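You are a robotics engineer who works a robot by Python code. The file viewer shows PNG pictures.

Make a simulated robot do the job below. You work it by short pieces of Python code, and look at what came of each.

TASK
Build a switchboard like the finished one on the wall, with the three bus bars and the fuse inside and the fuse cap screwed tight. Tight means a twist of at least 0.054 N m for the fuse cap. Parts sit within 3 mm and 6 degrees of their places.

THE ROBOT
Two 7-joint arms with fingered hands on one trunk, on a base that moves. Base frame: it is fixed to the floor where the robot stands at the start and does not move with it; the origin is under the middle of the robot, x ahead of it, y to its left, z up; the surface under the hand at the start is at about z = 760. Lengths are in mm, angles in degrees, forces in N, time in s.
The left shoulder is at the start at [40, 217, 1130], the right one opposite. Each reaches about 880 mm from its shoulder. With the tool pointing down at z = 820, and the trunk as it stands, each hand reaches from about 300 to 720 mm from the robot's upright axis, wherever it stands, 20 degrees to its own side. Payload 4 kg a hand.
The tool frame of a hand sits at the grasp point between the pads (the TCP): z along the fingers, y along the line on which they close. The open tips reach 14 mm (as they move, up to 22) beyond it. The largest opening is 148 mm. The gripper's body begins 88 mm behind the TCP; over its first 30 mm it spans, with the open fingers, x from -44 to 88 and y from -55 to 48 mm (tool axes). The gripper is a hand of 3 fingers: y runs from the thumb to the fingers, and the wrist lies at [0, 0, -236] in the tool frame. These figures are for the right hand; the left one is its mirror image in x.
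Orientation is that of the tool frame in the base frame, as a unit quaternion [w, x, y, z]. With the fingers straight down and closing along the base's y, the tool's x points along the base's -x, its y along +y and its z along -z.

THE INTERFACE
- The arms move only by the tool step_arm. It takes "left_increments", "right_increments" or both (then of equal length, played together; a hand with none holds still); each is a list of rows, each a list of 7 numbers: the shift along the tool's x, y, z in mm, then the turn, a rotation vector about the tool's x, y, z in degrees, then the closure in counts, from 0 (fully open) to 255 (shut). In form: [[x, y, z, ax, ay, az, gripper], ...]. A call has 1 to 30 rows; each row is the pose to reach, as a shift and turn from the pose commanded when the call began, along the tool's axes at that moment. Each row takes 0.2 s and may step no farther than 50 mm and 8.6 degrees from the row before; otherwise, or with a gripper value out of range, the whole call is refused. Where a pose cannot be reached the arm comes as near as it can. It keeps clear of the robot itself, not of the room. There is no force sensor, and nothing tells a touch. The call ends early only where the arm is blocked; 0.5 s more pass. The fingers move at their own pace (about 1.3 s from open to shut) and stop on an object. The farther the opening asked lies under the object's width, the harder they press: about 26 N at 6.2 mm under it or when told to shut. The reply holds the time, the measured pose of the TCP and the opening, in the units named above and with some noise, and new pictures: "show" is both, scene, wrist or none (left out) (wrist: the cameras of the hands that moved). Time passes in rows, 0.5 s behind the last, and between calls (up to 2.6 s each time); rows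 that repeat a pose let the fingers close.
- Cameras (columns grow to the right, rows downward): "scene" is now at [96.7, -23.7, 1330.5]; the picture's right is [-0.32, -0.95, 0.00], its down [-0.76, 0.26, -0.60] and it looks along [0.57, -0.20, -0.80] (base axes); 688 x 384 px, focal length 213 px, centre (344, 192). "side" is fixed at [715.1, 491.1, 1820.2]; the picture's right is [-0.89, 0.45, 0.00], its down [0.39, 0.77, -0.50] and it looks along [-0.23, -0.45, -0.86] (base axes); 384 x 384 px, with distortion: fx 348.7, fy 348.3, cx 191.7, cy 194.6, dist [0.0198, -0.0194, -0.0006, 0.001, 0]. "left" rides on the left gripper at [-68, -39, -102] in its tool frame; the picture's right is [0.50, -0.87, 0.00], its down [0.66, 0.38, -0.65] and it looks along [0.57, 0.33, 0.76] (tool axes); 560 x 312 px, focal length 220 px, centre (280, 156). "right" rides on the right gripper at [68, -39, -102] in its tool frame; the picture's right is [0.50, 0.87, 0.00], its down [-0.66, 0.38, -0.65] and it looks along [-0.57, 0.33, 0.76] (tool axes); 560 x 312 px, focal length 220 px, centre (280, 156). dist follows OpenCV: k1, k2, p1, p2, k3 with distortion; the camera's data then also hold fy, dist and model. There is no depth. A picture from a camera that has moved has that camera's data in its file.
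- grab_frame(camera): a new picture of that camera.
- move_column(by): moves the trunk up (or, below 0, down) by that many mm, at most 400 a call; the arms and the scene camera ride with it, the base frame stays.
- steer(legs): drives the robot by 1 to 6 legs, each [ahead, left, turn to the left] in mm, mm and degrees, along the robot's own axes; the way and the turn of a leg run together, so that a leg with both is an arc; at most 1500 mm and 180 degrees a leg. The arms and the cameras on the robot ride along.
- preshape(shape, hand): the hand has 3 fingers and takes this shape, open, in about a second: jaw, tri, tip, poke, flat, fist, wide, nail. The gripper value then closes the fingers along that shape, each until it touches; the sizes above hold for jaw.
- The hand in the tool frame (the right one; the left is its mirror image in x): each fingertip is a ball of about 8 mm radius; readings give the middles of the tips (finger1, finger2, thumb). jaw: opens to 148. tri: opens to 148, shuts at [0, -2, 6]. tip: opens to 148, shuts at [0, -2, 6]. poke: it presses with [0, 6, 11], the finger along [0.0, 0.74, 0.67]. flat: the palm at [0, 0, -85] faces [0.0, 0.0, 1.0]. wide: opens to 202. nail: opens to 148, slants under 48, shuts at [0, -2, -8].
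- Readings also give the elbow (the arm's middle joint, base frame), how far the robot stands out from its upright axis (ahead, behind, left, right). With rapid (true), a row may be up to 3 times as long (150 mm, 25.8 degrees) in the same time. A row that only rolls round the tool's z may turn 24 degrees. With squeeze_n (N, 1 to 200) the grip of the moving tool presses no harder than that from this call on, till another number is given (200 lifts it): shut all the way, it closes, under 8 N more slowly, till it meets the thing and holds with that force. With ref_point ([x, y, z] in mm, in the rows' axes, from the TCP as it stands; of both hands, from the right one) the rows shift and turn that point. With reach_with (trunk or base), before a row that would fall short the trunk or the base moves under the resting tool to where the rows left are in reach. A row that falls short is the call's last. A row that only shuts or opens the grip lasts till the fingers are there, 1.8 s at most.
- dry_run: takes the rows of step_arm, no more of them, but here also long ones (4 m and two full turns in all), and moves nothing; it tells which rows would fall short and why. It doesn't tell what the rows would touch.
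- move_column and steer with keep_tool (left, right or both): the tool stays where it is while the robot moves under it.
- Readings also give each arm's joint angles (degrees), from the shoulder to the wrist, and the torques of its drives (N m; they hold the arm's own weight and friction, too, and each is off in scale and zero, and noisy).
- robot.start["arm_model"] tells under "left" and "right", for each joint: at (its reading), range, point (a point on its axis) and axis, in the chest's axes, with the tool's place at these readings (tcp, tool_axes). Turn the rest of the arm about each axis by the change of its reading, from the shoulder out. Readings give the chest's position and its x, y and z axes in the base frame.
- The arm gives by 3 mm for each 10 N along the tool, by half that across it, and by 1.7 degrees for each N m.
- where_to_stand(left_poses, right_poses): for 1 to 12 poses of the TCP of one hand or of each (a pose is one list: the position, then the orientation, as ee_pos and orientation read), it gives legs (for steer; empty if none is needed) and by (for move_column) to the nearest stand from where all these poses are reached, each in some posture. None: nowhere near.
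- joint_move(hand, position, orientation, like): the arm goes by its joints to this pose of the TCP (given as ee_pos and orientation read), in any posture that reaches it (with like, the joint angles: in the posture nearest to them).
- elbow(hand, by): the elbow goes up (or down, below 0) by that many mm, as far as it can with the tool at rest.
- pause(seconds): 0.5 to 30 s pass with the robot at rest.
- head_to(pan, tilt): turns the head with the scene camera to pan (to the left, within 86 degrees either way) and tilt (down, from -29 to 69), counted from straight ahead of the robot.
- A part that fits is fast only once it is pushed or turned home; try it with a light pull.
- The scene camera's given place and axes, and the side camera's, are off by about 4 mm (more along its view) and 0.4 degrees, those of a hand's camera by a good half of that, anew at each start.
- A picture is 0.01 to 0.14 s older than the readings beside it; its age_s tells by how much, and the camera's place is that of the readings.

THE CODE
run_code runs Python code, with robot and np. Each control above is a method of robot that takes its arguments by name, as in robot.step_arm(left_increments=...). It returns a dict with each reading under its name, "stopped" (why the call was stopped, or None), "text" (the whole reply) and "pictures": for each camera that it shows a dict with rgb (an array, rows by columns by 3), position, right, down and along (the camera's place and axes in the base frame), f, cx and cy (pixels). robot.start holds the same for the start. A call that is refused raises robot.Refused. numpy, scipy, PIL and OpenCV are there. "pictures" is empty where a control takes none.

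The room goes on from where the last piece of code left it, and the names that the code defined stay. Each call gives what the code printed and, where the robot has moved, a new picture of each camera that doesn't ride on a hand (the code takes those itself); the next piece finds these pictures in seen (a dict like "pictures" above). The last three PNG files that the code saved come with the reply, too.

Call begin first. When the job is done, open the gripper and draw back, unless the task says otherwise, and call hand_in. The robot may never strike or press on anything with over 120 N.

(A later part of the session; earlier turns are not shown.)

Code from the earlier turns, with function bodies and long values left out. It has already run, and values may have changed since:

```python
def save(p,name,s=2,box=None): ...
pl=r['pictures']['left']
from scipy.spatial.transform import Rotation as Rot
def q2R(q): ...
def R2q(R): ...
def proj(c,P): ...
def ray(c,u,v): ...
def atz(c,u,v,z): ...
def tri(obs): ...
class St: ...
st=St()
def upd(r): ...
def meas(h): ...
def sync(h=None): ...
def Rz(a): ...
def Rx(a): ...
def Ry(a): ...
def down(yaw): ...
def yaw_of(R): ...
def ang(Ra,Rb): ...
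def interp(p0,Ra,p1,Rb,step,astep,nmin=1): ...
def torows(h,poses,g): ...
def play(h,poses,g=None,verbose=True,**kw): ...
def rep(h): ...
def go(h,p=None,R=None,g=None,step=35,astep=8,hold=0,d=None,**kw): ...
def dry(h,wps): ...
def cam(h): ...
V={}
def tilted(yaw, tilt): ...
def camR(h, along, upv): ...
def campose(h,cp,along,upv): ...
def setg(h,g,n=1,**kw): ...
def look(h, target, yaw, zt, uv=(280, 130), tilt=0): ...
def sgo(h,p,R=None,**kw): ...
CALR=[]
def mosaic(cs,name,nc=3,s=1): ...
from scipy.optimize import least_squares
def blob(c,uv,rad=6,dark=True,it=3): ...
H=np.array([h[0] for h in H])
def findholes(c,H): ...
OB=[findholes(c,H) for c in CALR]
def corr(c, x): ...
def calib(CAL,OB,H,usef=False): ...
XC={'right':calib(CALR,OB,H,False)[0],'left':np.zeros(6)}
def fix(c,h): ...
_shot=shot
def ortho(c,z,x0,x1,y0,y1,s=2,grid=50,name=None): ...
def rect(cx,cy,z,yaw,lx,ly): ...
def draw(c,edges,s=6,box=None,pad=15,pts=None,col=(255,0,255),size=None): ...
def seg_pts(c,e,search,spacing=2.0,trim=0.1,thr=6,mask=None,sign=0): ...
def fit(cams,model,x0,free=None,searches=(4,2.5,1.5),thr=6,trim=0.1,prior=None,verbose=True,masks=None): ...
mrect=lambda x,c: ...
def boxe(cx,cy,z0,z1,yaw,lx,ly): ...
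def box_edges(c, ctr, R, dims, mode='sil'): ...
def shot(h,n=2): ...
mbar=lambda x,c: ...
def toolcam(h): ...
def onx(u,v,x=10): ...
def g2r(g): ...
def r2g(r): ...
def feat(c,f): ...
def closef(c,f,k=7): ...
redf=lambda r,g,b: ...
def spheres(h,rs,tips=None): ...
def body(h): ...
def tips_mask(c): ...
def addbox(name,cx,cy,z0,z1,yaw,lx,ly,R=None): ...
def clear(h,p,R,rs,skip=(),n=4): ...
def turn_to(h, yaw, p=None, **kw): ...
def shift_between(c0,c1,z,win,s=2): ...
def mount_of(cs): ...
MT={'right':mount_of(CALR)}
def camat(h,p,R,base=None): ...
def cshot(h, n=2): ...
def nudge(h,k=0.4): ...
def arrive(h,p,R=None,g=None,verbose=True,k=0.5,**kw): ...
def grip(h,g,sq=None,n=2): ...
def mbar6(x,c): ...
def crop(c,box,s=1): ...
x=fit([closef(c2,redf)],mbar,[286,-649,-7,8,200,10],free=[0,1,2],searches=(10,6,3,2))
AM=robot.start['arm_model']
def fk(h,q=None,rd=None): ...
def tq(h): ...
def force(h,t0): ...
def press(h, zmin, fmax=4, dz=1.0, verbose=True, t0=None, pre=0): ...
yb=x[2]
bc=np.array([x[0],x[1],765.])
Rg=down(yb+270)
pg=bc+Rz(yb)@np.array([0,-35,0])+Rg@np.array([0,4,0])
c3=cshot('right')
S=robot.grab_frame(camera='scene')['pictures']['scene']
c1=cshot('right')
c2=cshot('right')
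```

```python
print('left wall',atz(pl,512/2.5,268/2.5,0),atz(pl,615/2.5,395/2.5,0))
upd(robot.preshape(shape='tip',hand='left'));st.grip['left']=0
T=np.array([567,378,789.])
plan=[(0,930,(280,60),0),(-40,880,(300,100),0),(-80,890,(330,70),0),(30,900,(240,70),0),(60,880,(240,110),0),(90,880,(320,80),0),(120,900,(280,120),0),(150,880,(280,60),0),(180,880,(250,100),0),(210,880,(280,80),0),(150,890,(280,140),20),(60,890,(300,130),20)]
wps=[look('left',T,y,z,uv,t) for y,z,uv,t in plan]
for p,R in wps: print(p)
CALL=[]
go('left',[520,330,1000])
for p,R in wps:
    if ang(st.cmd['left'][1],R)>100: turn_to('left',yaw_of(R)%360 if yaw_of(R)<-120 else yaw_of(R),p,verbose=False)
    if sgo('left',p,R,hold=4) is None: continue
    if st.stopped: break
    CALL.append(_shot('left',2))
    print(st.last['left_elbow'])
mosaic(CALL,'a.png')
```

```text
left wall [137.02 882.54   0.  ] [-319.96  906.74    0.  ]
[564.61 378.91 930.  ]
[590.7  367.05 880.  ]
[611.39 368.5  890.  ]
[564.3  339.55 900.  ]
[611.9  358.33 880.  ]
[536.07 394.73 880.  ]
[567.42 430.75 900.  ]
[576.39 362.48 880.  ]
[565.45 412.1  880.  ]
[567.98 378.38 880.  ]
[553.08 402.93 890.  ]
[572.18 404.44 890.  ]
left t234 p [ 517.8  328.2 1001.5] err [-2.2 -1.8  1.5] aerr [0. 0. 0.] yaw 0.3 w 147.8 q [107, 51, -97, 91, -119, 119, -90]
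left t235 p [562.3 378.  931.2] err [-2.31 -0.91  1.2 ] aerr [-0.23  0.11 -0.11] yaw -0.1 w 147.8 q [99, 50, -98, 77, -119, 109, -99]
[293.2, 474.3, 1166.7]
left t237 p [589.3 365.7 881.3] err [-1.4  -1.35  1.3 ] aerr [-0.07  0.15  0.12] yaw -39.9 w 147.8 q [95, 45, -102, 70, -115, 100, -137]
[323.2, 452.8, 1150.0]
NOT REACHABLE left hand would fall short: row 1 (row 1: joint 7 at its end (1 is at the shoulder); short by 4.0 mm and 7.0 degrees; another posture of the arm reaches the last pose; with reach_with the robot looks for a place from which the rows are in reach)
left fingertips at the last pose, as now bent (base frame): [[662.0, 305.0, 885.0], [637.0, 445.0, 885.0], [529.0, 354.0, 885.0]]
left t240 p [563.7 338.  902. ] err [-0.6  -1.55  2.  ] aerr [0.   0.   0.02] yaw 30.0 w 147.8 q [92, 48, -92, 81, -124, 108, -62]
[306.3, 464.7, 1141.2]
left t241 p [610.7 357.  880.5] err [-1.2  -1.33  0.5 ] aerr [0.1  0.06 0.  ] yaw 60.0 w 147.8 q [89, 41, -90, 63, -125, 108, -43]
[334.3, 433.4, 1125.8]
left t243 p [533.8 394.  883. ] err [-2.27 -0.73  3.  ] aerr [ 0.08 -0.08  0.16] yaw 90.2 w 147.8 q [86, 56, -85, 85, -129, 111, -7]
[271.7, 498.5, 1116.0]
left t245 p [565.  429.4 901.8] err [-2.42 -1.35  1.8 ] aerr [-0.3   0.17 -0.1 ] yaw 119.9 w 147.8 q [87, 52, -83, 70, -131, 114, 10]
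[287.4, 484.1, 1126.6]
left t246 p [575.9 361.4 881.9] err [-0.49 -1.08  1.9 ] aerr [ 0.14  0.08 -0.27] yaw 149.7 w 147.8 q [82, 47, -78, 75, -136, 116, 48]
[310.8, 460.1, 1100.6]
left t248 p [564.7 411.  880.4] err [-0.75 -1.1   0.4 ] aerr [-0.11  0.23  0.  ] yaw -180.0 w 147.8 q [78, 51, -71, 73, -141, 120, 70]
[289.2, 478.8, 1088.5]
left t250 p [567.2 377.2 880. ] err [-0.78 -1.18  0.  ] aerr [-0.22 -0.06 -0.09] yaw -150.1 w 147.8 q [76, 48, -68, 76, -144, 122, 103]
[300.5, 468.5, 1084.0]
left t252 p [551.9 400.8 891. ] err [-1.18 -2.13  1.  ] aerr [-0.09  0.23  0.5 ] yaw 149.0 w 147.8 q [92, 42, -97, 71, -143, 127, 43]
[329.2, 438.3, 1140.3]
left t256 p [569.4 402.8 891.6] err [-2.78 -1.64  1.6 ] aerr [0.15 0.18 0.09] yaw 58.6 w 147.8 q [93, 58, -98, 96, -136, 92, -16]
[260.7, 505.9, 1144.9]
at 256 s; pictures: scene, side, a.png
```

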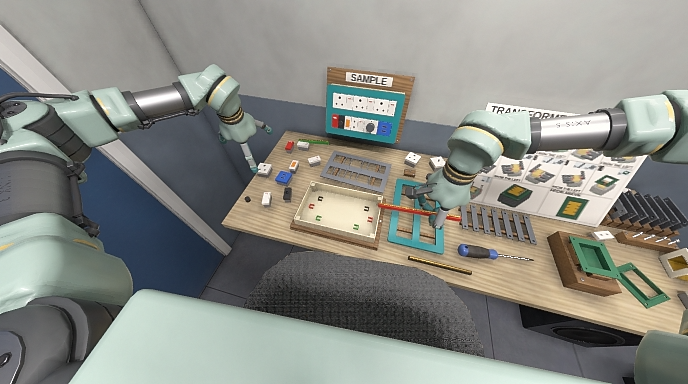

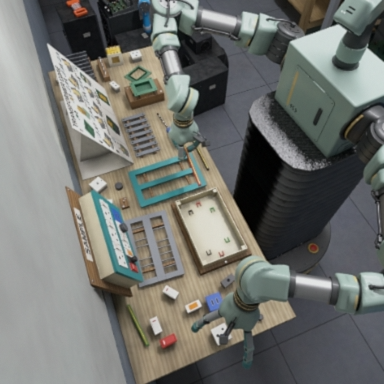

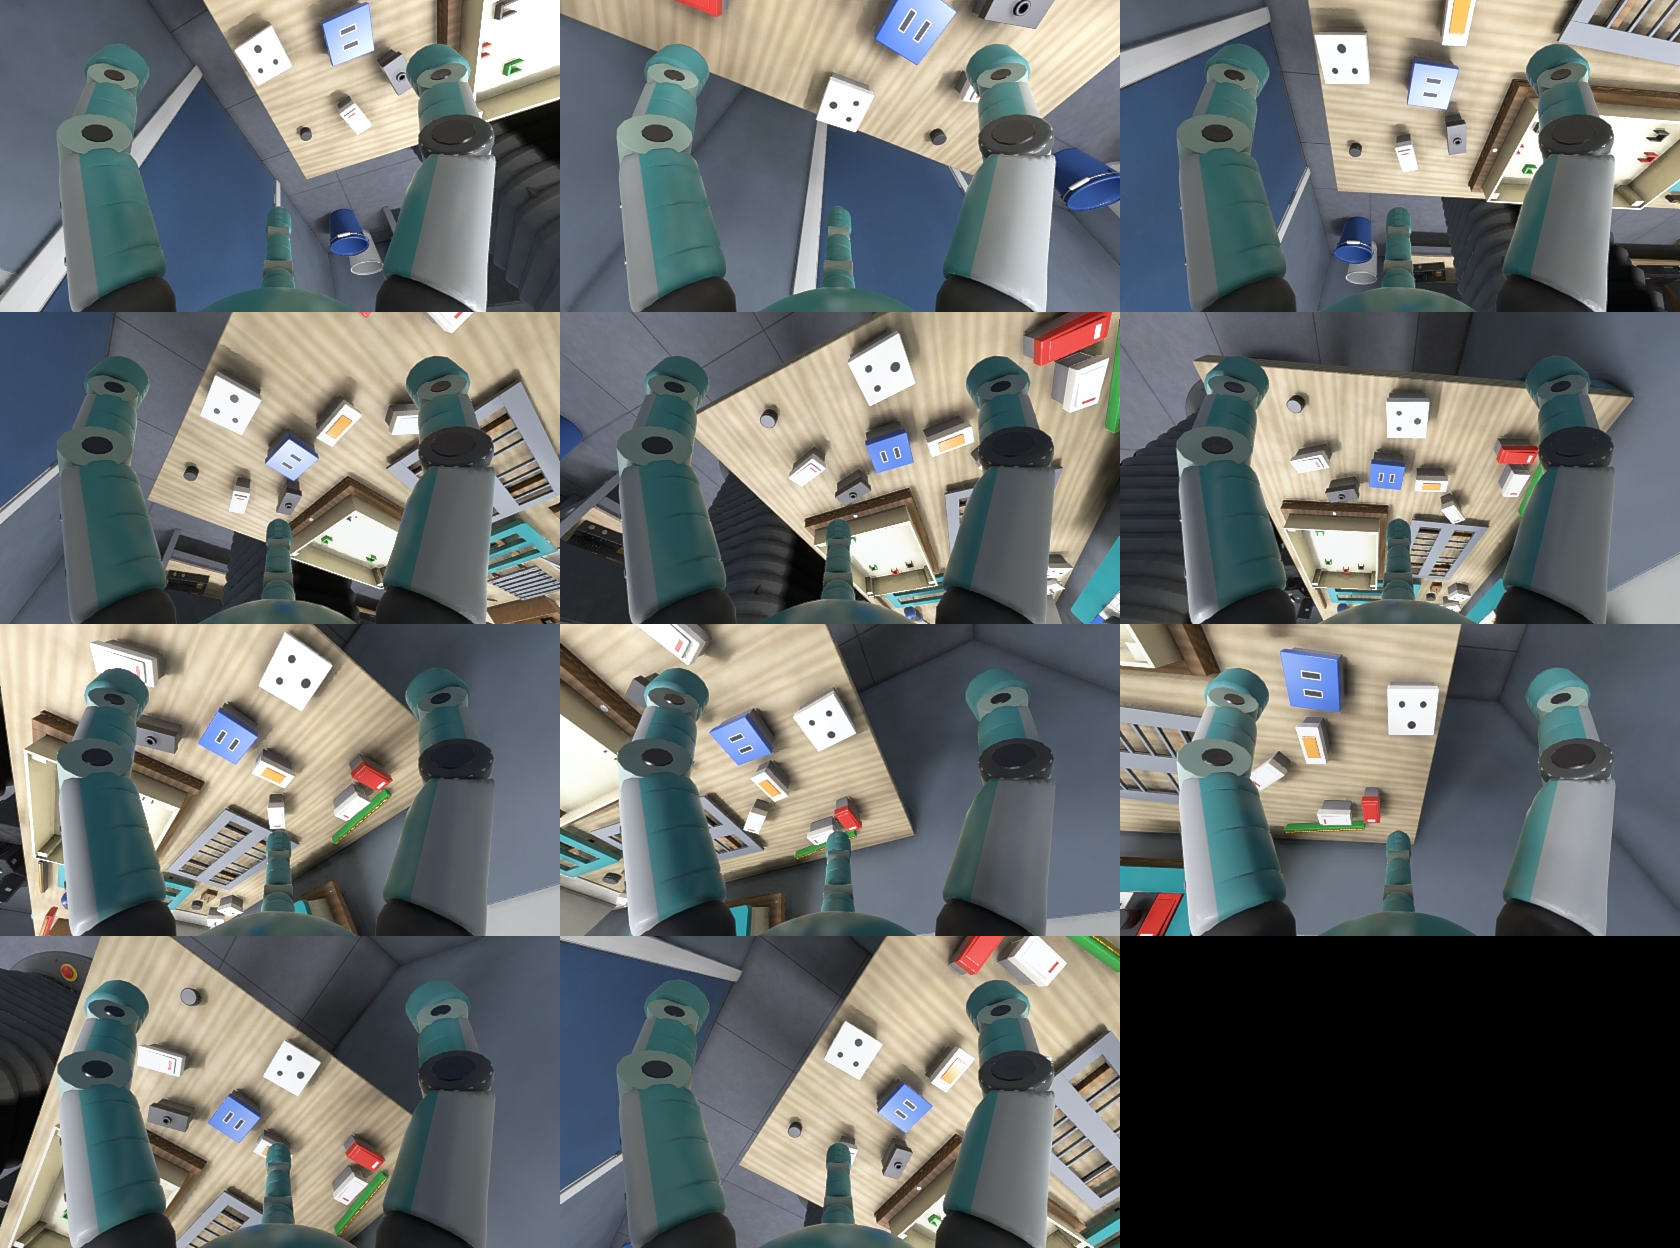

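```python
MT['left']=mount_of(CALL);print(MT['left'],CALL[0]['f'],CALR[0]['f'])
HL=np.array([tri([(CALL[2],1342-1120,48),(CALL[8],1411-1120,724-624)])[0],tri([(CALL[2],1335-1120,69),(CALL[8],1421-1120,704-624)])[0],tri([(CALL[2],1355-1120,70),(CALL[8],1402-1120,704-624)])[0]]);print(HL)
OBL=[findholes(c,HL) for c in CALL]
def blend(h,CAL,w,wr):
    dp=np.mean([c['tcp'][0]-c['cmd'][0] for c in CAL],0)
    out=[]
    for c in CAL:
        pm,Rm=c['tcp'];pc,Rc=c['cmd'];p=w*pm+(1-w)*(pc+dp);R=Rot.from_rotvec(wr*Rot.from_matrix(Rm@Rc.T).as_rotvec()).as_matrix()@Rc
        t,M=MT[h];M=R@M;d=dict(c);d.update(position=p+R@t,right=M[:,0],down=M[:,1],along=M[:,2]);out.append(d)
    return out
for h,CAL,O,H_ in(('right',CALR,OB,H),('left',CALL,OBL,HL)):
    for w,wr in((1,1),(0.5,1),(0,1),(0.5,0.5),(0,0)):
        x,P,e,sd=calib(blend(h,CAL,w,wr),O,H_);print(h,w,wr,x,P.mean(0),'rms %.2f'%e.std())
```

```text
(array([ -68.35,  -39.34, -101.38]), array([[ 0.5 ,  0.66,  0.57],
       [-0.87,  0.38,  0.33],
       [-0.  , -0.65,  0.76]])) 219.6 219.6
[[585.68 389.19 788.91]
 [566.7  398.38 788.54]
 [566.08 380.28 789.04]]
right 1 1 [ 1.33  3.93 -3.05  0.7  -0.04 -0.26] [ 344.24 -817.37  792.96] rms 0.58
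right 0.5 1 [ 0.43  2.03 -2.    0.48  0.1  -0.05] [ 344.25 -817.38  791.26] rms 0.32
right 0 1 [-0.59  0.09 -0.96  0.26  0.27  0.16] [ 344.26 -817.39  789.46] rms 0.23
right 0.5 0.5 [ 0.62  2.38 -2.35  0.53  0.06 -0.04] [ 344.2  -817.48  791.31] rms 0.32
right 0 0 [-0.17  0.84 -1.73  0.36  0.18  0.19] [ 344.15 -817.59  789.64] rms 0.35
left 1 1 [ 0.55  0.94  0.76  0.31  0.3  -0.35] [572.4  389.72 788.07] rms 0.37
left 0.5 1 [ 1.44  1.34  0.23  0.14  0.   -0.17] [572.38 389.59 790.06] rms 0.35
left 0 1 [ 2.29  1.76 -0.29 -0.02 -0.28  0.01] [572.36 389.46 792.05] rms 0.40
left 0.5 0.5 [ 1.24  0.73  0.06  0.05  0.02 -0.07] [572.47 389.65 789.46] rms 0.32
left 0 0 [ 1.91  0.55 -0.65 -0.22 -0.24  0.22] [572.53 389.58 790.88] rms 0.41
at 256 s; pictures: none, as the robot has not moved
```

```python
def calibz(CAL,OB,H,z):
    def res(v):
        x=v[:6];P=np.c_[v[6:].reshape(-1,2),np.full(len(H),z)]
        return np.concatenate([(proj(corr(c,x),P)-o).ravel() for c,o in zip(CAL,OB)]+[x[:3]/2*0.5,x[3:6]/0.25*0.5])
    s=least_squares(res,np.r_[np.zeros(6),H[:,:2].ravel()]);return s.x[:6],s.x[6:].reshape(-1,2),res(s.x)[:-6].std()
for h,CAL,O,H_ in(('right',CALR,OB,H),('left',CALL,OBL,HL)):
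    x,P,e=calibz(blend(h,CAL,0.3,0.7),O,H_,789.3);print(h,x,P,e);XC[h]=x
CALLf=[fix(c,'left') for c in blend('left',CALL,0.3,0.7)]
for c in CALLf: c['mask']=tips_mask(c)
def mshot(h,n=2):
    c=shot(h,n);pm,Rm=c['tcp'];pc,Rc=st.cmd[h]
    return camat(h,0.35*pm+0.65*pc,Rot.from_rotvec(0.7*Rot.from_matrix(Rm@Rc.T).as_rotvec()).as_matrix()@Rc,c)
st.cmd['left']=(st.cmd['left'][0]+[-1.4,-1.3,1.3],st.cmd['left'][1])
BX=[]
T=np.array([450,85,775.])
for y,z,uv in[(60,910,(280,110)),(120,910,(280,110)),(170,910,(280,110)),(210,910,(280,110))]:
    p,R=look('left',T,y,z,uv);print(p)
    if len(BX)==0: go('left',[520,300,930],down(60),verbose=False)
    if sgo('left',p,R,hold=3) is None: continue
    nudge('left',0.3);BX.append(mshot('left'))
mosaic(BX,'a.png',2,1.5)
```

```text
right [ 0.26  0.14 -1.28  0.25  0.1   0.06] [[ 345.21 -804.16]
 [ 334.23 -823.4 ]
 [ 353.19 -824.81]] 0.27580658513001205
left [ 1.34  0.39  0.33 -0.03 -0.03  0.02] [[585.78 389.48]
 [565.9  399.18]
 [565.66 380.16]] 0.3595967632769335
[496.58 111.4  910.  ]
left t260 p [496.5 111.9 909.6] err [-0.08  0.5  -0.4 ] aerr [0.  0.  0.1] yaw 60.1 w 147.8 q [93, 29, -92, 101, -123, 108, 7]
[450.43 138.54 910.  ]
left t262 p [450.2 137.1 909.7] err [-0.23 -1.44 -0.3 ] aerr [0.  0.  0.1] yaw 120.1 w 147.8 q [87, 35, -82, 113, -130, 119, 67]
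[409.26 119.75 910.  ]
left t264 p [408.8 120.4 910. ] err [-0.46  0.65  0.  ] aerr [0.12 0.1  0.24] yaw 170.2 w 147.8 q [80, 32, -73, 121, -139, 131, 120]
[396.46  85.43 910.  ]
left t266 p [397.2  85.3 910.4] err [ 0.74 -0.13  0.4 ] aerr [0.27 0.31 0.02] yaw -150.0 w 147.8 q [77, 26, -70, 122, -147, 140, 159]
at 266 s; pictures: scene, side, a.png
```

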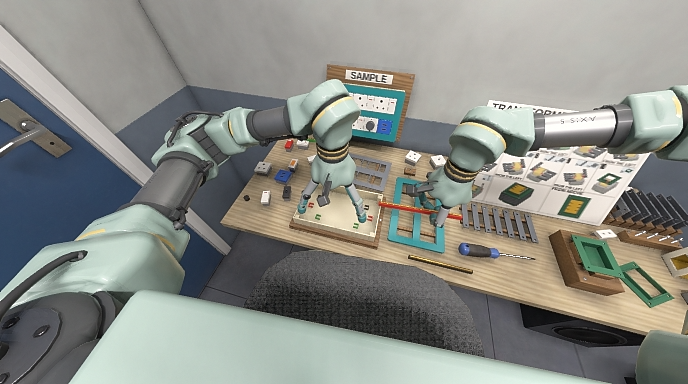

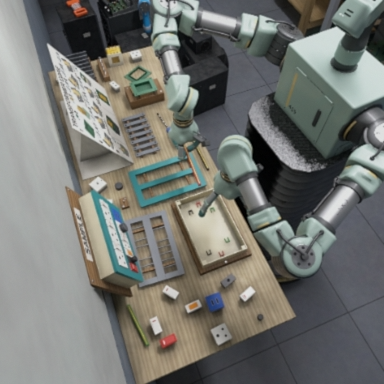

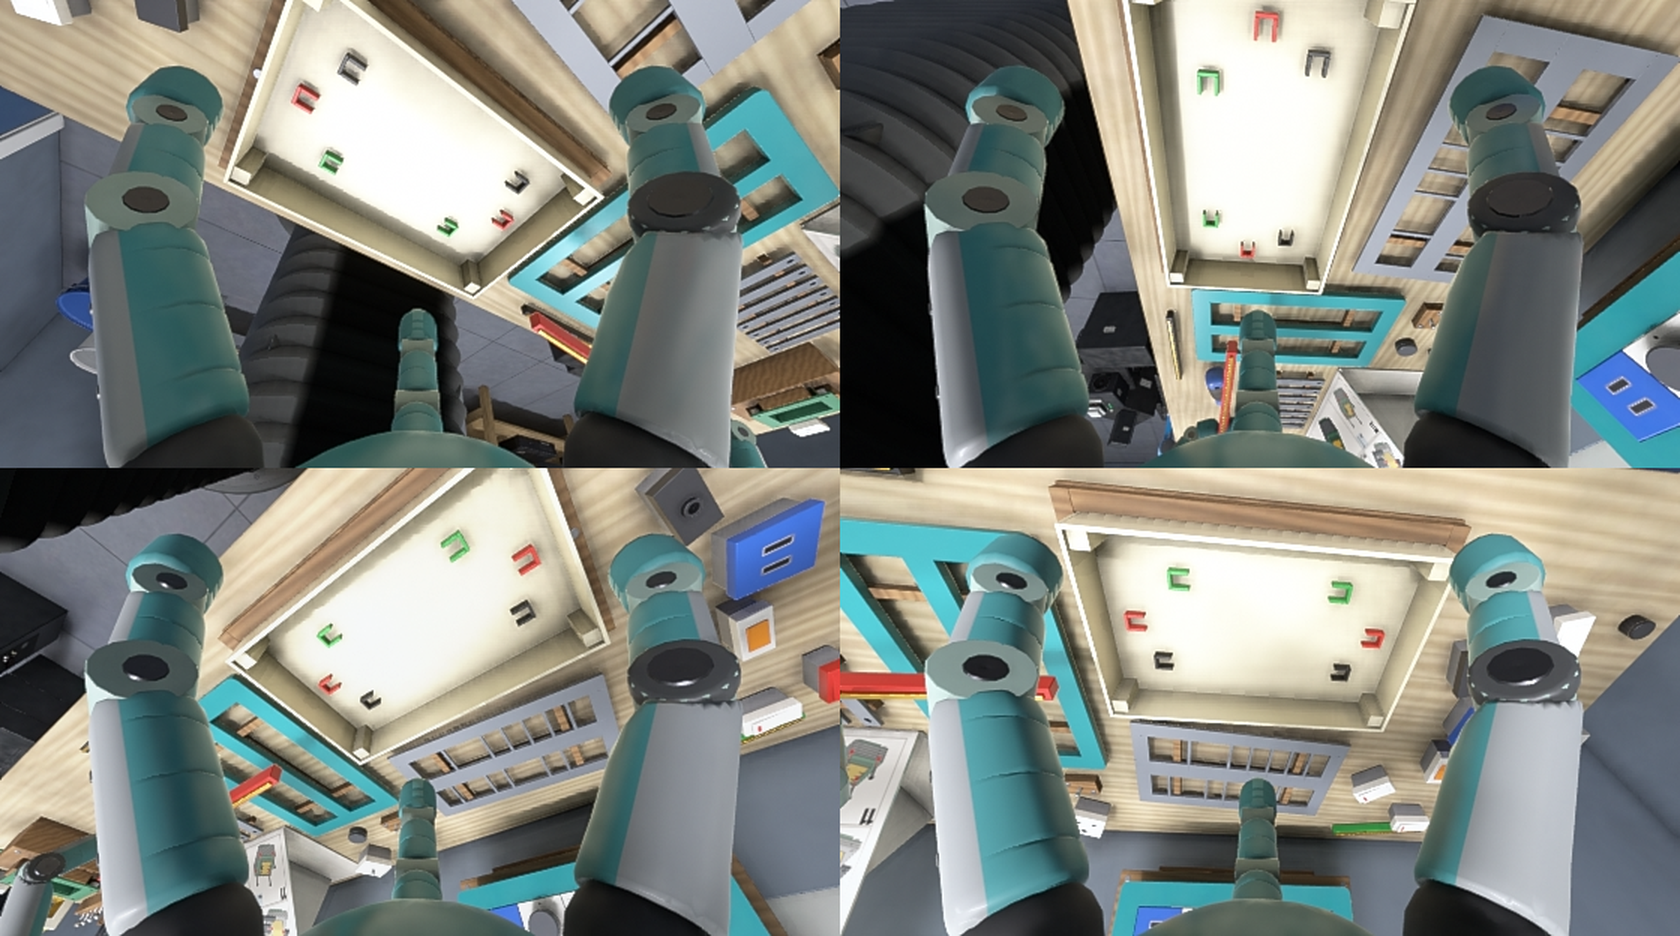

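```python
go('left',[420,200,930],verbose=False)
def px(i,u,v): return (BX[i],(u-840*(i%2))/1.5,(v-468*(i//2))/1.5)
cs_=[tri([px(0,474,297),px(1,1171,288),px(2,226,660),px(3,1056,522)]),tri([px(0,604,197),px(1,1328,293),px(2,358,762),px(3,1110,714)]),tri([px(2,610,640),px(3,1385,729)])]
for k in cs_: print(k)
A,B,C_=[k[0] for k in cs_]
ctr=(A+C_)/2;yw=np.degrees(np.arctan2(*(B-A)[[1,0]]));print(ctr,yw,np.linalg.norm(B-A),np.linalg.norm(C_-B))
def mrim(x,c): return rect(x[0],x[1],x[2],x[3],x[4],x[5])
xb=fit(BX,mrim,[*ctr,yw,np.linalg.norm(B-A),np.linalg.norm(C_-B)],searches=(2,1.5,1))
draw(BX[3],mrim(xb,0),5,pts=fit.pts[3]).save('a.png')
draw(BX[1],mrim(xb,0),5,pts=fit.pts[1]).save('b.png')
```

```text
(array([363.56, -30.19, 802.62]), [[0.5, 0.4], [-1.4, -1.6], [0.9, 1.2], [-1.1, 0.7]])
(array([513.91, -43.93, 800.57]), [[1.3, -2.2], [-3.9, 0.1], [1.6, 1.3], [-0.2, 0.3]])
(array([528.45, 198.53, 804.78]), [[0.0, 0.0], [0.0, -0.0]])
[446.    84.17 803.7 ] -5.221371074784445 150.9956624504074 242.93161453788753
fit [447.1   84.39 804.94  -4.7  150.49 240.64] n 1170 mad 0.14 inl 0.98
at 267 s; pictures: scene, side, a.png, b.png
```

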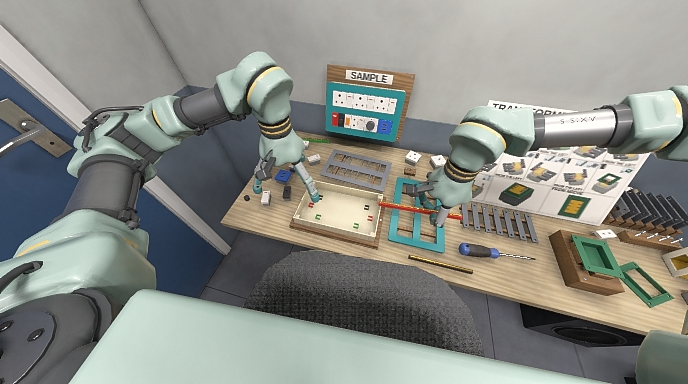

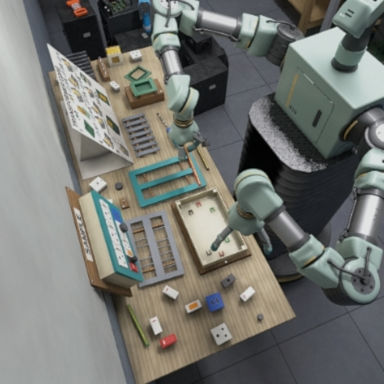

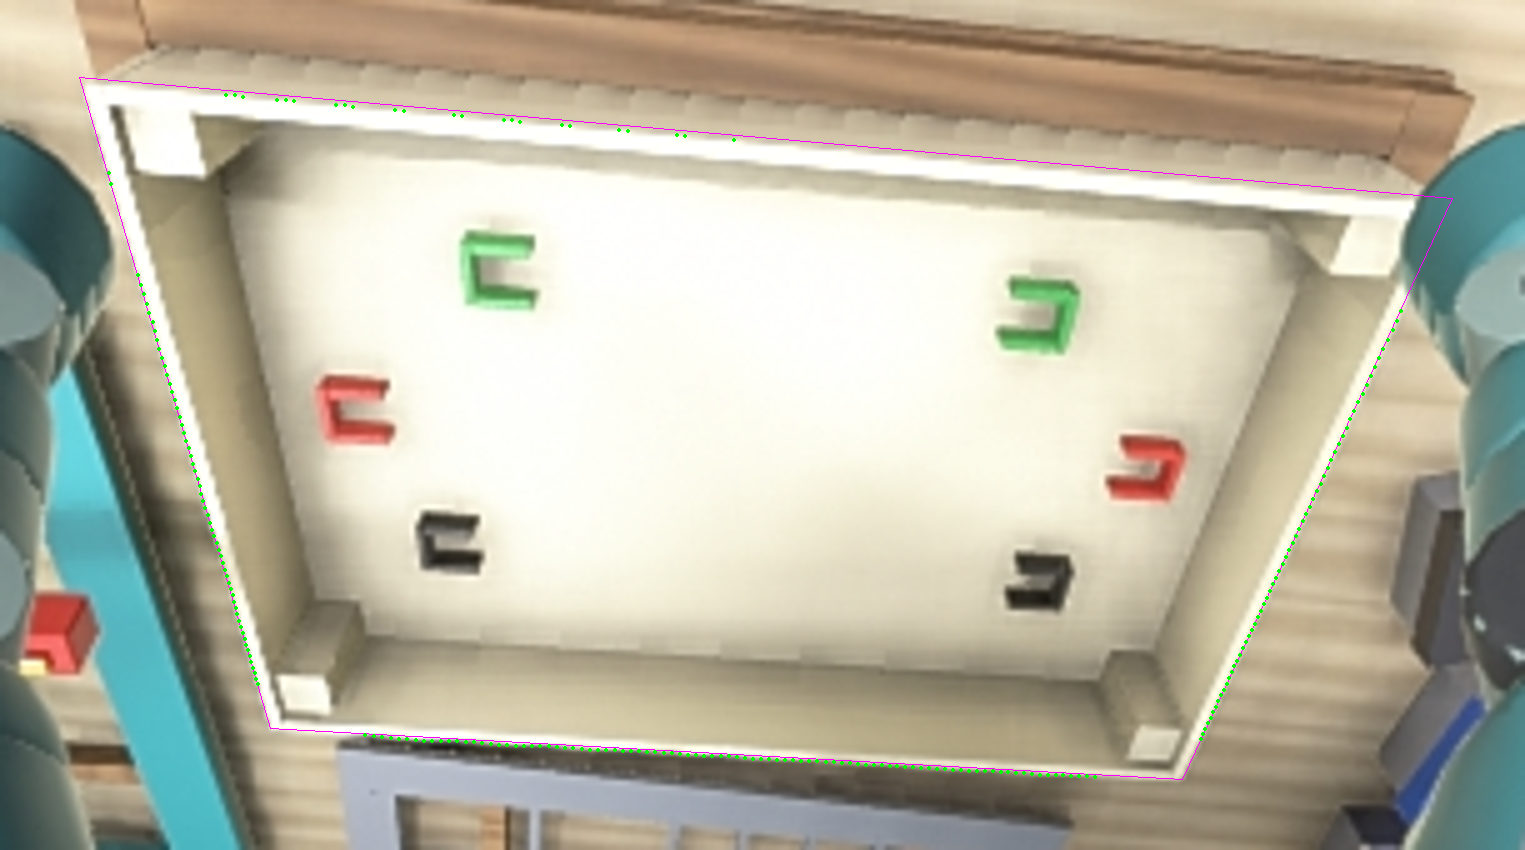

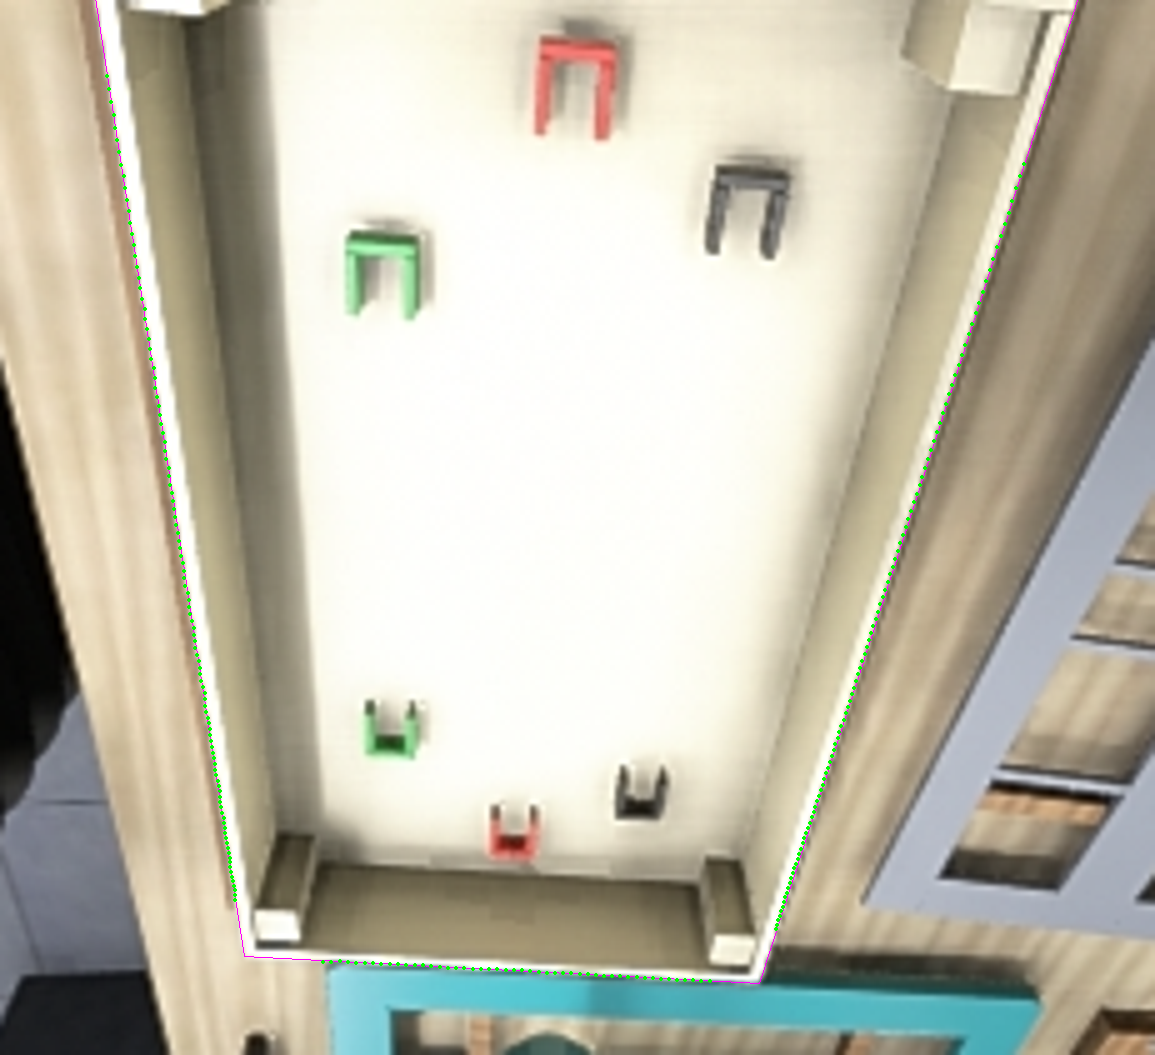

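```python
BOX=np.array([447.1,84.4,0]);BYAW=-4.7
def b2w(p): return BOX+Rz(BYAW)@np.array(p,float)
def w2b(p): return Rz(BYAW).T@(np.array(p,float)-BOX)
def boxof(c,pad=15):
    uv=np.array([proj(c,p) for e in mrim(xb,0) for p in e]);lo=uv.min(0)-pad;return max(0,int(lo[0])),max(0,int(lo[1]))
o3=boxof(BX[3]);o1=boxof(BX[1])
def P31(a,b): 
    P,e=tri([(BX[3],o3[0]+a[0]/5,o3[1]+a[1]/5),(BX[1],o1[0]+b[0]/5,o1[1]+b[1]/5)]);return w2b(P),e
print('post top inner corner far-right',P31((329,679),(712,933)))
print('post top inner corner near-right',P31((206,175),(299,910)))
print('post foot inner far-right',P31((360,603),(702,858)))
print('post top inner far-left',P31((1133,726),(950,91)))
print('post foot inner far-left',P31((1104,652),(905,54)))
def orthoL(c,z,x0,x1,y0,y1,s,org=None,yaw=None,grid=0):
    org=BOX if org is None else np.array([org[0],org[1],0.]);yaw=BYAW if yaw is None else yaw
    d=dict(c);R=Rz(yaw).T;d['position']=R@(np.asarray(c['position'])-org)
    for k in('right','down','along'): d[k]=R@np.asarray(c[k])
    return ortho(d,z,x0,x1,y0,y1,s,grid)
ims=[]
for c in BX[:4]+[V['box1'],V['box2']]:
    ims.append(np.hstack([orthoL(c,770,-50,50,45,115,4,grid=10),orthoL(c,770,-50,50,-115,-45,4,grid=10)]))
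mosaic(ims,'a.png',3)
```

```text
post top inner corner far-right (array([  58.53, -102.89,  802.38]), [[0.3, -0.4], [0.2, 0.4]])
post top inner corner near-right (array([ -59.54, -105.35,  799.6 ]), [[0.1, -0.1], [0.1, 0.1]])
post foot inner far-right (array([  59.06, -104.3 ,  770.29]), [[0.2, -0.3], [0.2, 0.3]])
post top inner far-left (array([ 61.67, 104.41, 799.25]), [[0.2, -0.2], [0.3, 0.4]])
post foot inner far-left (array([ 62.24, 104.98, 766.8 ]), [[0.5, -0.5], [0.6, 0.9]])
at 267 s; pictures: a.png
```

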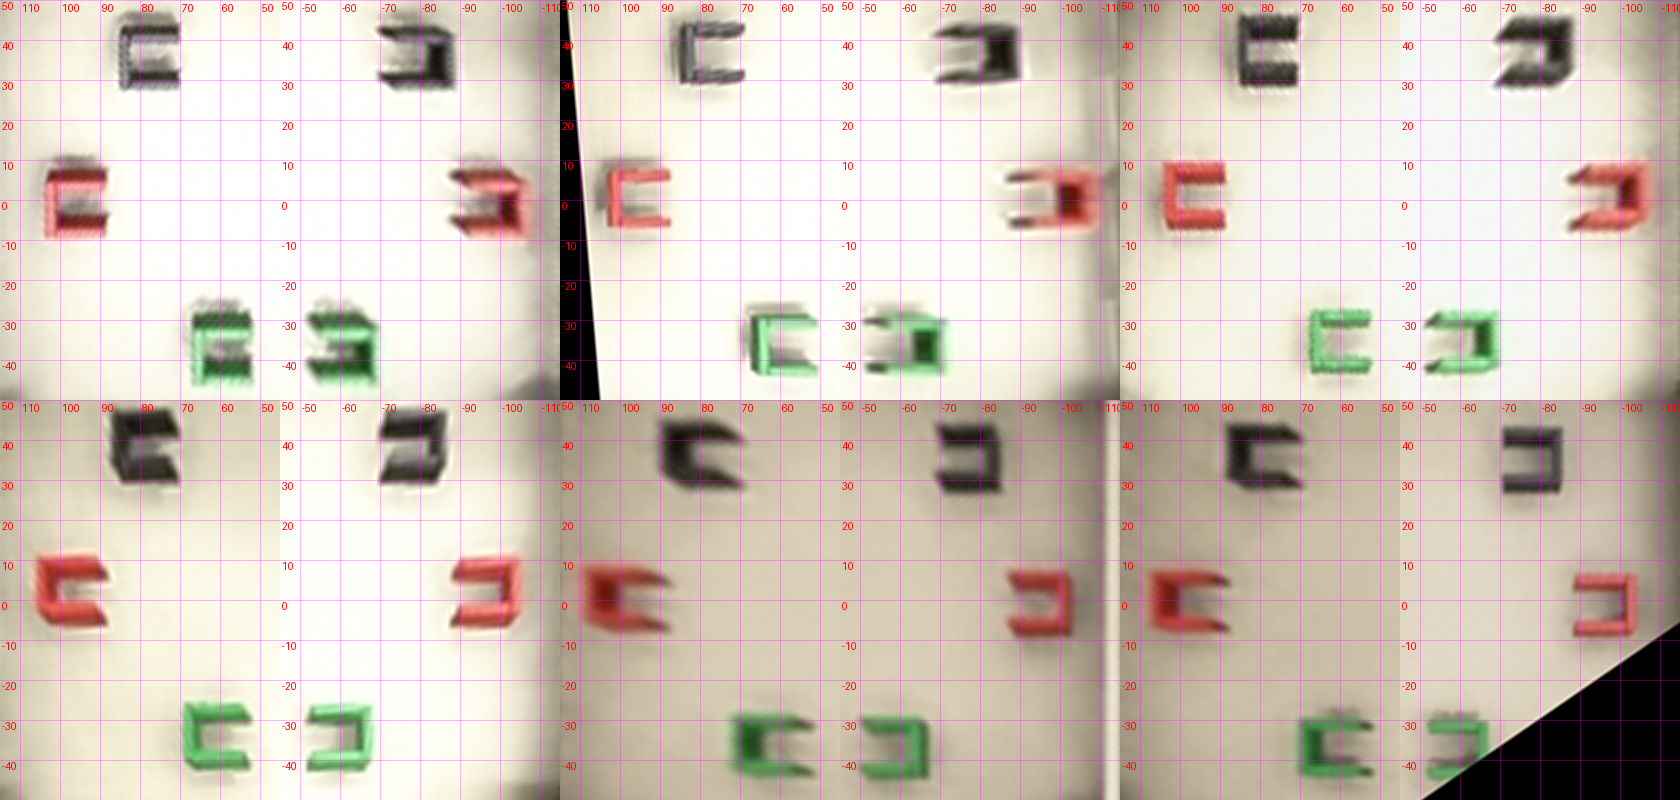

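```python
CR_=mshot('right')
def held_model(h,dims,Rn,mode='sil'):
    # x: offset in tool frame (3), turn (3, deg) about the object's own axes; each picture carries the holding hand's pose in c['hold']
    def m(x,c):
        p,R=c['hold'];return box_edges(c,p+R@x[:3],R@Rn@Rot.from_rotvec(np.radians(x[3:6])).as_matrix(),dims,mode)
    return m
def hold_pose(x,Rn,pR):
    p,R=pR;return p+R@x[:3],R@Rn@Rot.from_rotvec(np.radians(x[3:6])).as_matrix()
Rn_bar=down(270).T
m=held_model('right',[8,200,10],Rn_bar)
cs=[CR_]+BX
for c in cs: c['hold']=CR_['tcp']
cf=[closef(c,redf) for c in cs]
x=fit(cf,m,[35,-4,-5,0,0,0],searches=(12,8,5,3,2),thr=12)
for i,nm in((0,'a.png'),):
    draw(cs[i],m(x,cs[i]),2.5,box=(0,0,560,312),pts=fit.pts[i]).save(nm)
mosaic([draw(cs[i],m(x,cs[i]),4,box=b,pts=fit.pts[i]) for i,b in((1,(330,170,450,270)),(2,(200,200,320,300)),(3,(110,160,230,260)),(4,(40,100,160,200)))],'b.png',2)
```

```text
fit [37.85 -5.55 -2.94 -6.61 -1.05 -0.05] n 430 mad 0.15 inl 0.87
at 267 s; pictures: a.png, b.png
```

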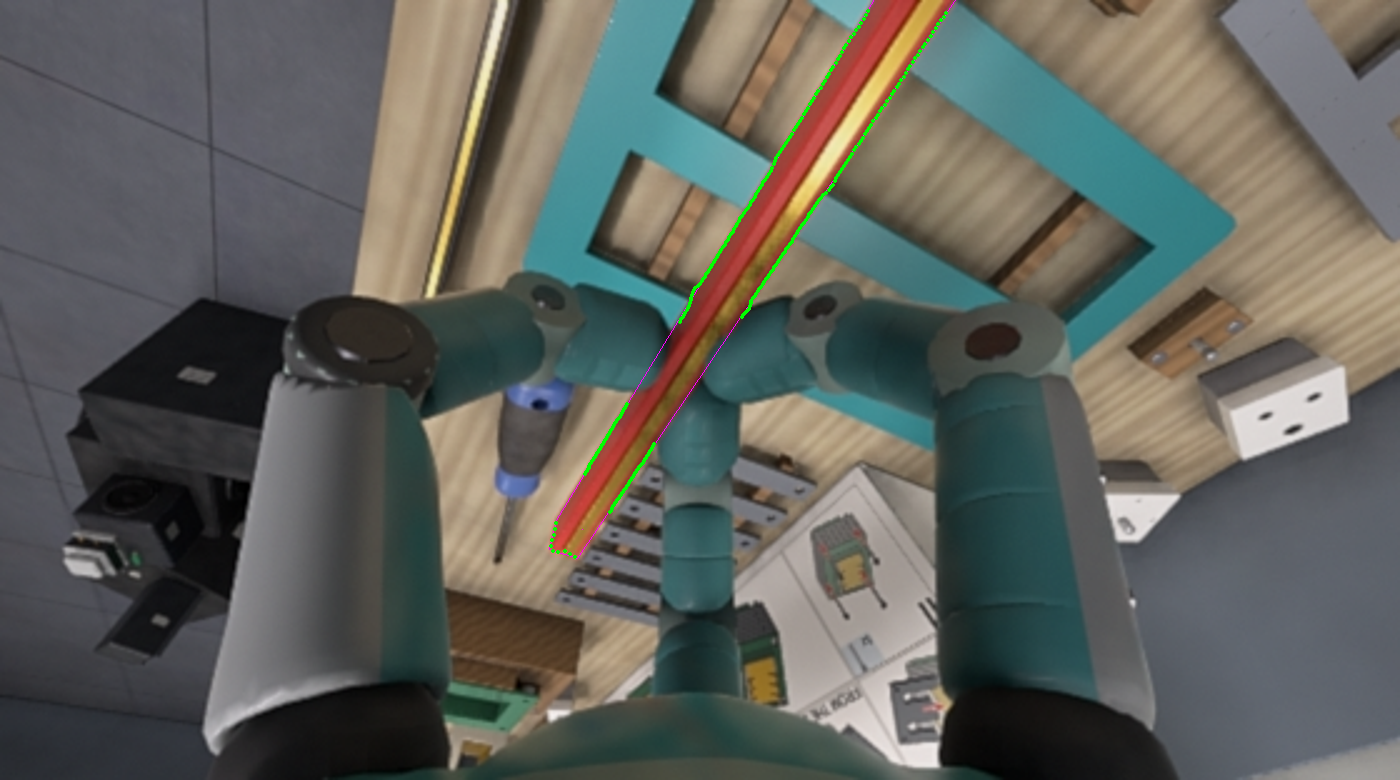

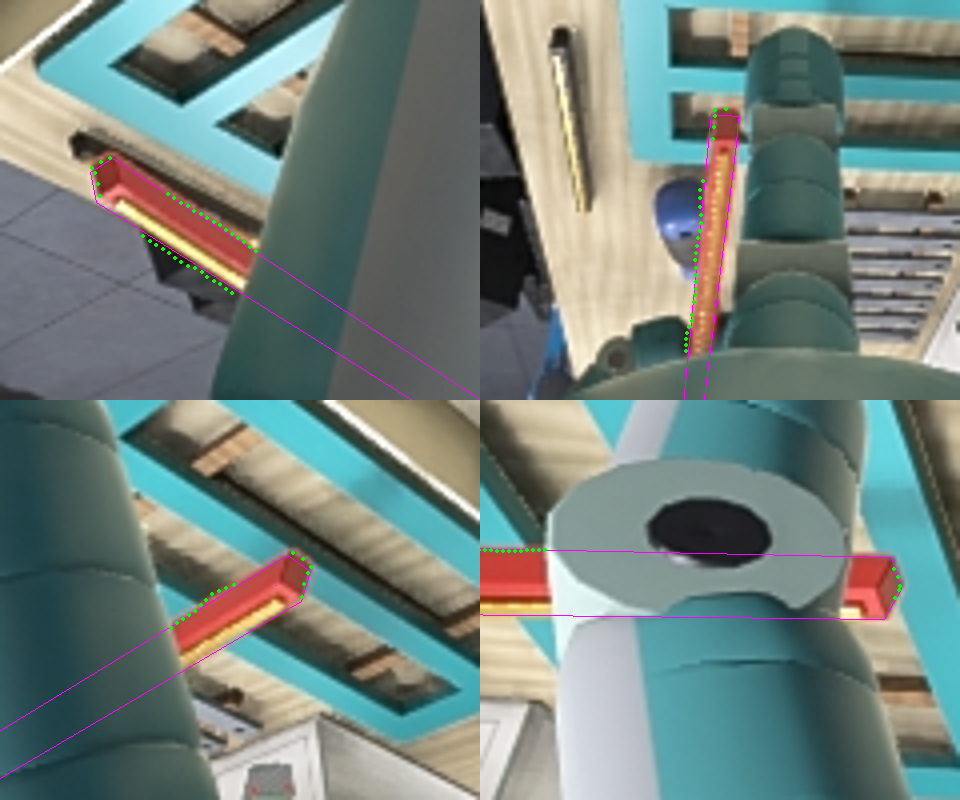

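```python
addbox('wallF',*b2w([-73.5,0,0])[:2],760,805,BYAW,3,240);addbox('wallB',*b2w([73.5,0,0])[:2],760,805,BYAW,3,240)
addbox('wallL',*b2w([0,118.5,0])[:2],760,805,BYAW,150,3);addbox('wallR',*b2w([0,-118.5,0])[:2],760,805,BYAW,150,3)
def hh(pl_,Rl,rl,pr_,Rr,rr):
    A=np.vstack([spheres('left',rl),body('left')]);B=np.vstack([spheres('right',rr),body('right')])
    a=pl_+A[:,:3]@Rl.T;b=pr_+B[:,:3]@Rr.T
    return float((np.linalg.norm(a[:,None]-b[None],axis=2)-A[:,3][:,None]-B[:,3][None]).min())
def tcp_for(x,Rn,po,Ro):
    R=Ro@(Rn@Rot.from_rotvec(np.radians(x[3:6])).as_matrix()).T;return np.array(po,float)-R@x[:3],R
xh=x.copy();xh[4]=0
pA,RA=tcp_for(xh,Rn_bar,b2w([0,0,830]),Rz(BYAW));pB,RB=tcp_for(xh,Rn_bar,b2w([0,0,773]),Rz(BYAW))
print(pA,pB,clear('right',pB,RB,22))
pL=b2w([-35,160,880]);RL=down(185)
print(hh(pL,RL,55,pA,RA,15),hh(pL,RL,55,pB,RB,15))
go('left',pL,RL,g=r2g(55),hold=2);nudge('left')
print(dry('right',[(pA+[0,0,30],RA),(pB,RB)]))
go('right',pA+[0,0,30],RA,step=15,astep=3)
arrive('right',pA,RA,step=10)
CR_=cshot('right');CL_=mshot('left')
cs=[CR_,CL_]
for c in cs: c['hold']=CR_['tcp']
x=fit([closef(c,redf) for c in cs],m,x,searches=(8,5,3,2),thr=12)
ims=[draw(c,m(x,c)+mrim(xb,0),2.5,box=(0,0,560,312),pts=p) for c,p in zip(cs,fit.pts)];ims[0].save('a.png');ims[1].save('b.png')
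```

```text
[449.61  46.82 822.73] [449.61  46.82 765.73] [(11.6, 'wallF'), (16.6, 'wallR'), (27.4, 'wallB'), (100.2, 'wallL')]
70.81206574959745 74.34855114851018
left t269 p [425.4 248.1 879.7] err [ 0.07  1.37 -0.3 ] aerr [0.11 0.12 0.04] yaw -175.0 w 94.0 q [75, 52, -73, 120, -138, 123, 118]
every row is in reach
right fingertips at the last pose, as now bent (base frame): [[455.0, 54.0, 777.0], [453.0, 40.0, 774.0], [435.0, 47.0, 774.0]]
right t273 p [450.4  48.1 852.3] err [ 0.79  1.28 -0.43] aerr [0.05 0.11 0.03] yaw -94.6 w 9.6 q [98, 9, -108, 99, -107, 78, -109]
right t274 p [449.9  46.6 822.4] err [ 0.29 -0.22 -0.33] aerr [0.05 0.11 0.03] yaw -94.6 w 9.6 q [95, 8, -109, 98, -110, 76, -108]
fit [31.44 -3.24  3.56 -8.18  4.67 -0.83] n 305 mad 0.08 inl 0.96
at 274 s; pictures: scene, side, a.png, b.png
```

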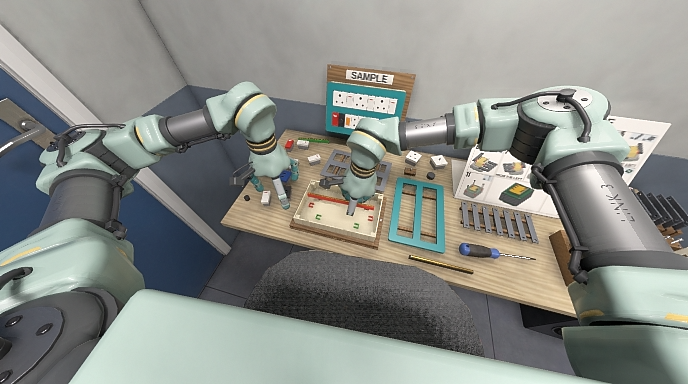

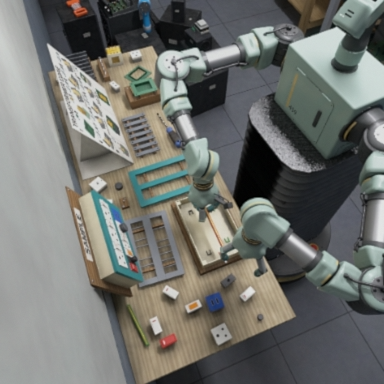

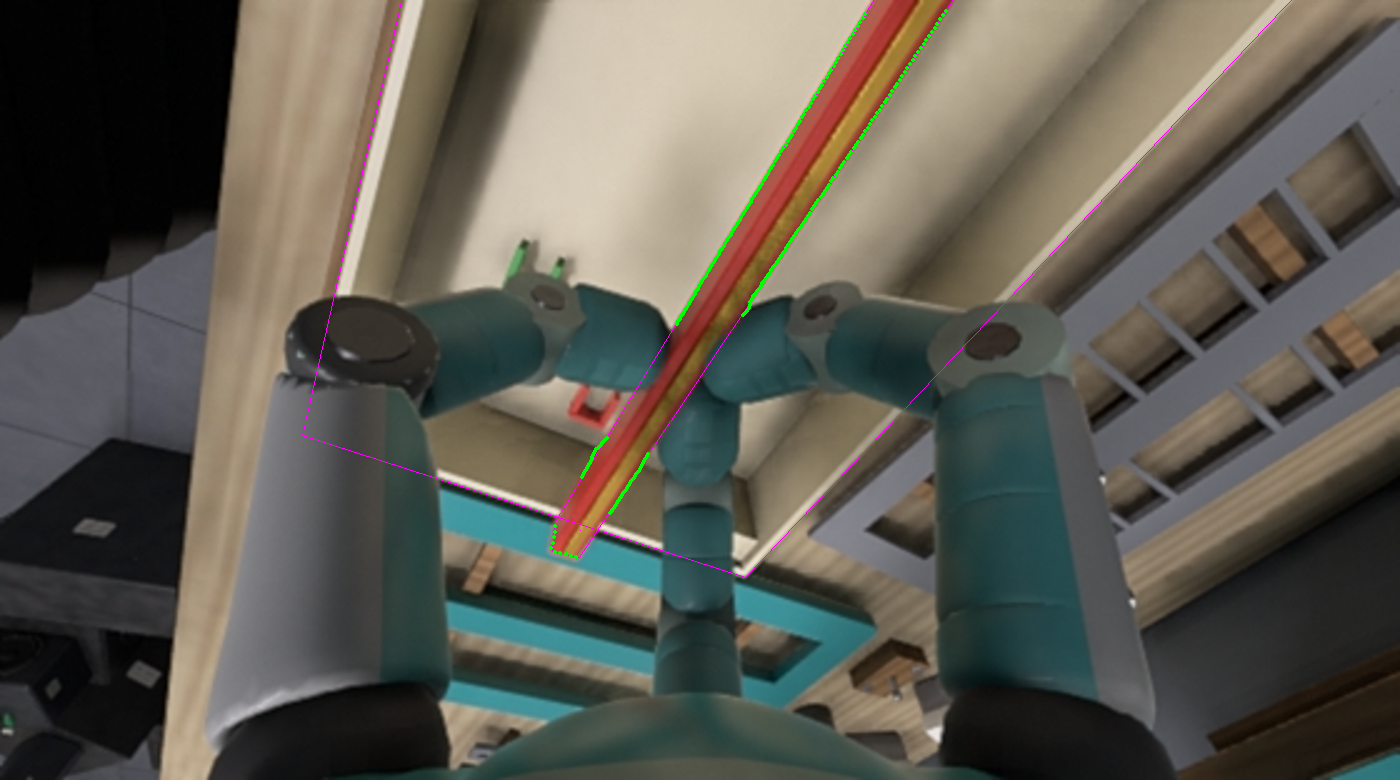

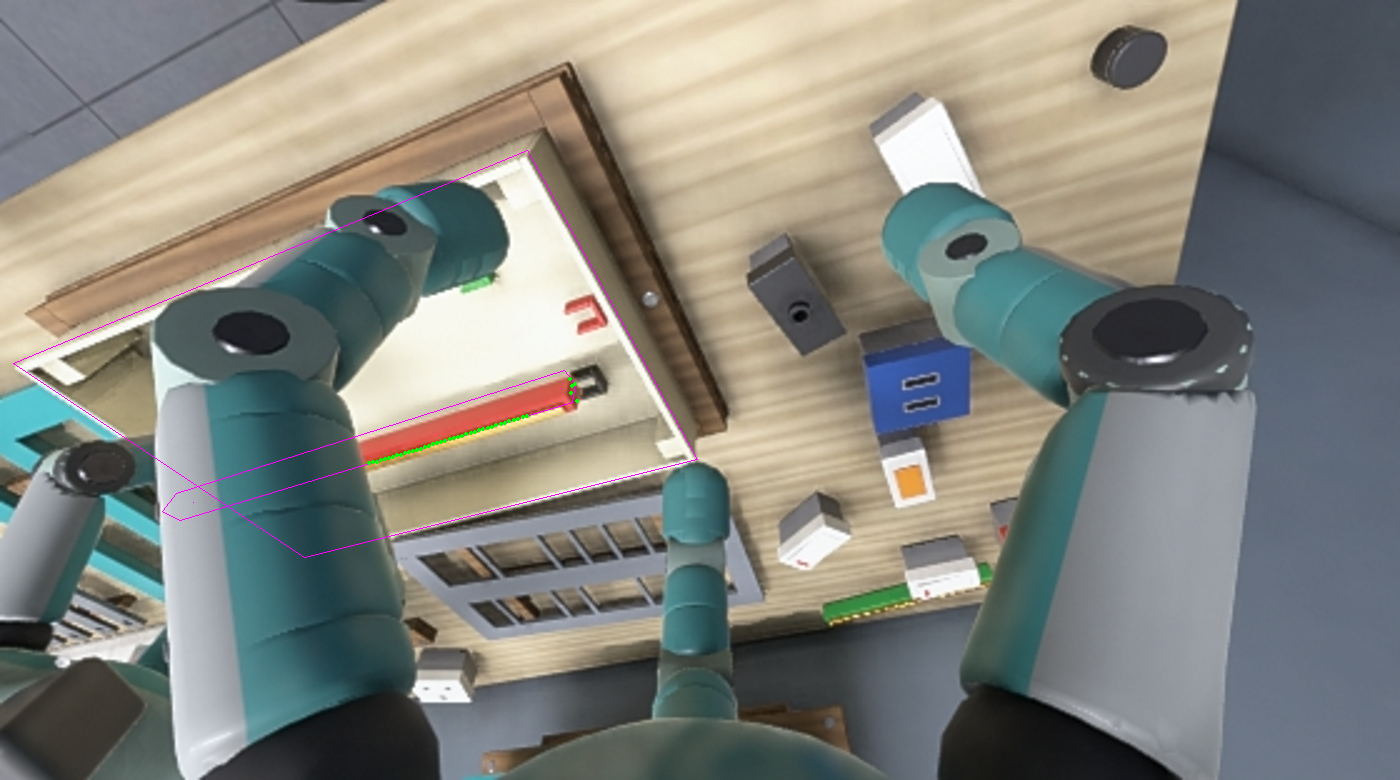

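```python
_seg=seg_pts
def seg_pts(c,e,search,spacing=2.0,trim=0.1,thr=6,mask=None,sign=0):
    if isinstance(sign,tuple):
        a,b,ci=proj(c,e[0]),proj(c,e[1]),proj(c,sign[0]);dv=b-a;nv=np.array([-dv[1],dv[0]])
        sign=int(np.sign((ci-a)@nv))*sign[1]
    return _seg(c,e,search,spacing,trim,thr,mask,sign)
def pol(E,ctr,s): return [(e[0],e[1],(np.asarray(ctr,float),s)) for e in E]
def held_model(h,dims,Rn,mode='sil',s=1):
    def m(x,c):
        p,R=c['hold'];E=box_edges(c,p+R@x[:3],R@Rn@Rot.from_rotvec(np.radians(x[3:6])).as_matrix(),dims,mode)
        return pol(E,p+R@x[:3],s) if s else E
    return m
m=held_model('right',[8,200,10],Rn_bar)
redf2=lambda r,g,b:100+(r-g)*1.0
x=fit([closef(c,redf2,5) for c in cs],m,xh,searches=(4,3,2),thr=10,prior=[.3,.3,.3,.3,.5,.3])
print(w2b(hold_pose(x,Rn_bar,CR_['tcp'])[0]))
draw(cs[0],m(x,cs[0]),5,box=(200,0,400,240),pts=fit.pts[0]).save('a.png')
draw(cs[1],m(x,cs[1]),9,box=(130,100,260,200),pts=fit.pts[1]).save('b.png')
```

```text
fit [38.49 -5.86 -3.5  -6.85 -0.92  0.03] n 328 mad 0.11 inl 0.95
[ -0.31   0.57 830.63]
at 274 s; pictures: a.png, b.png
```

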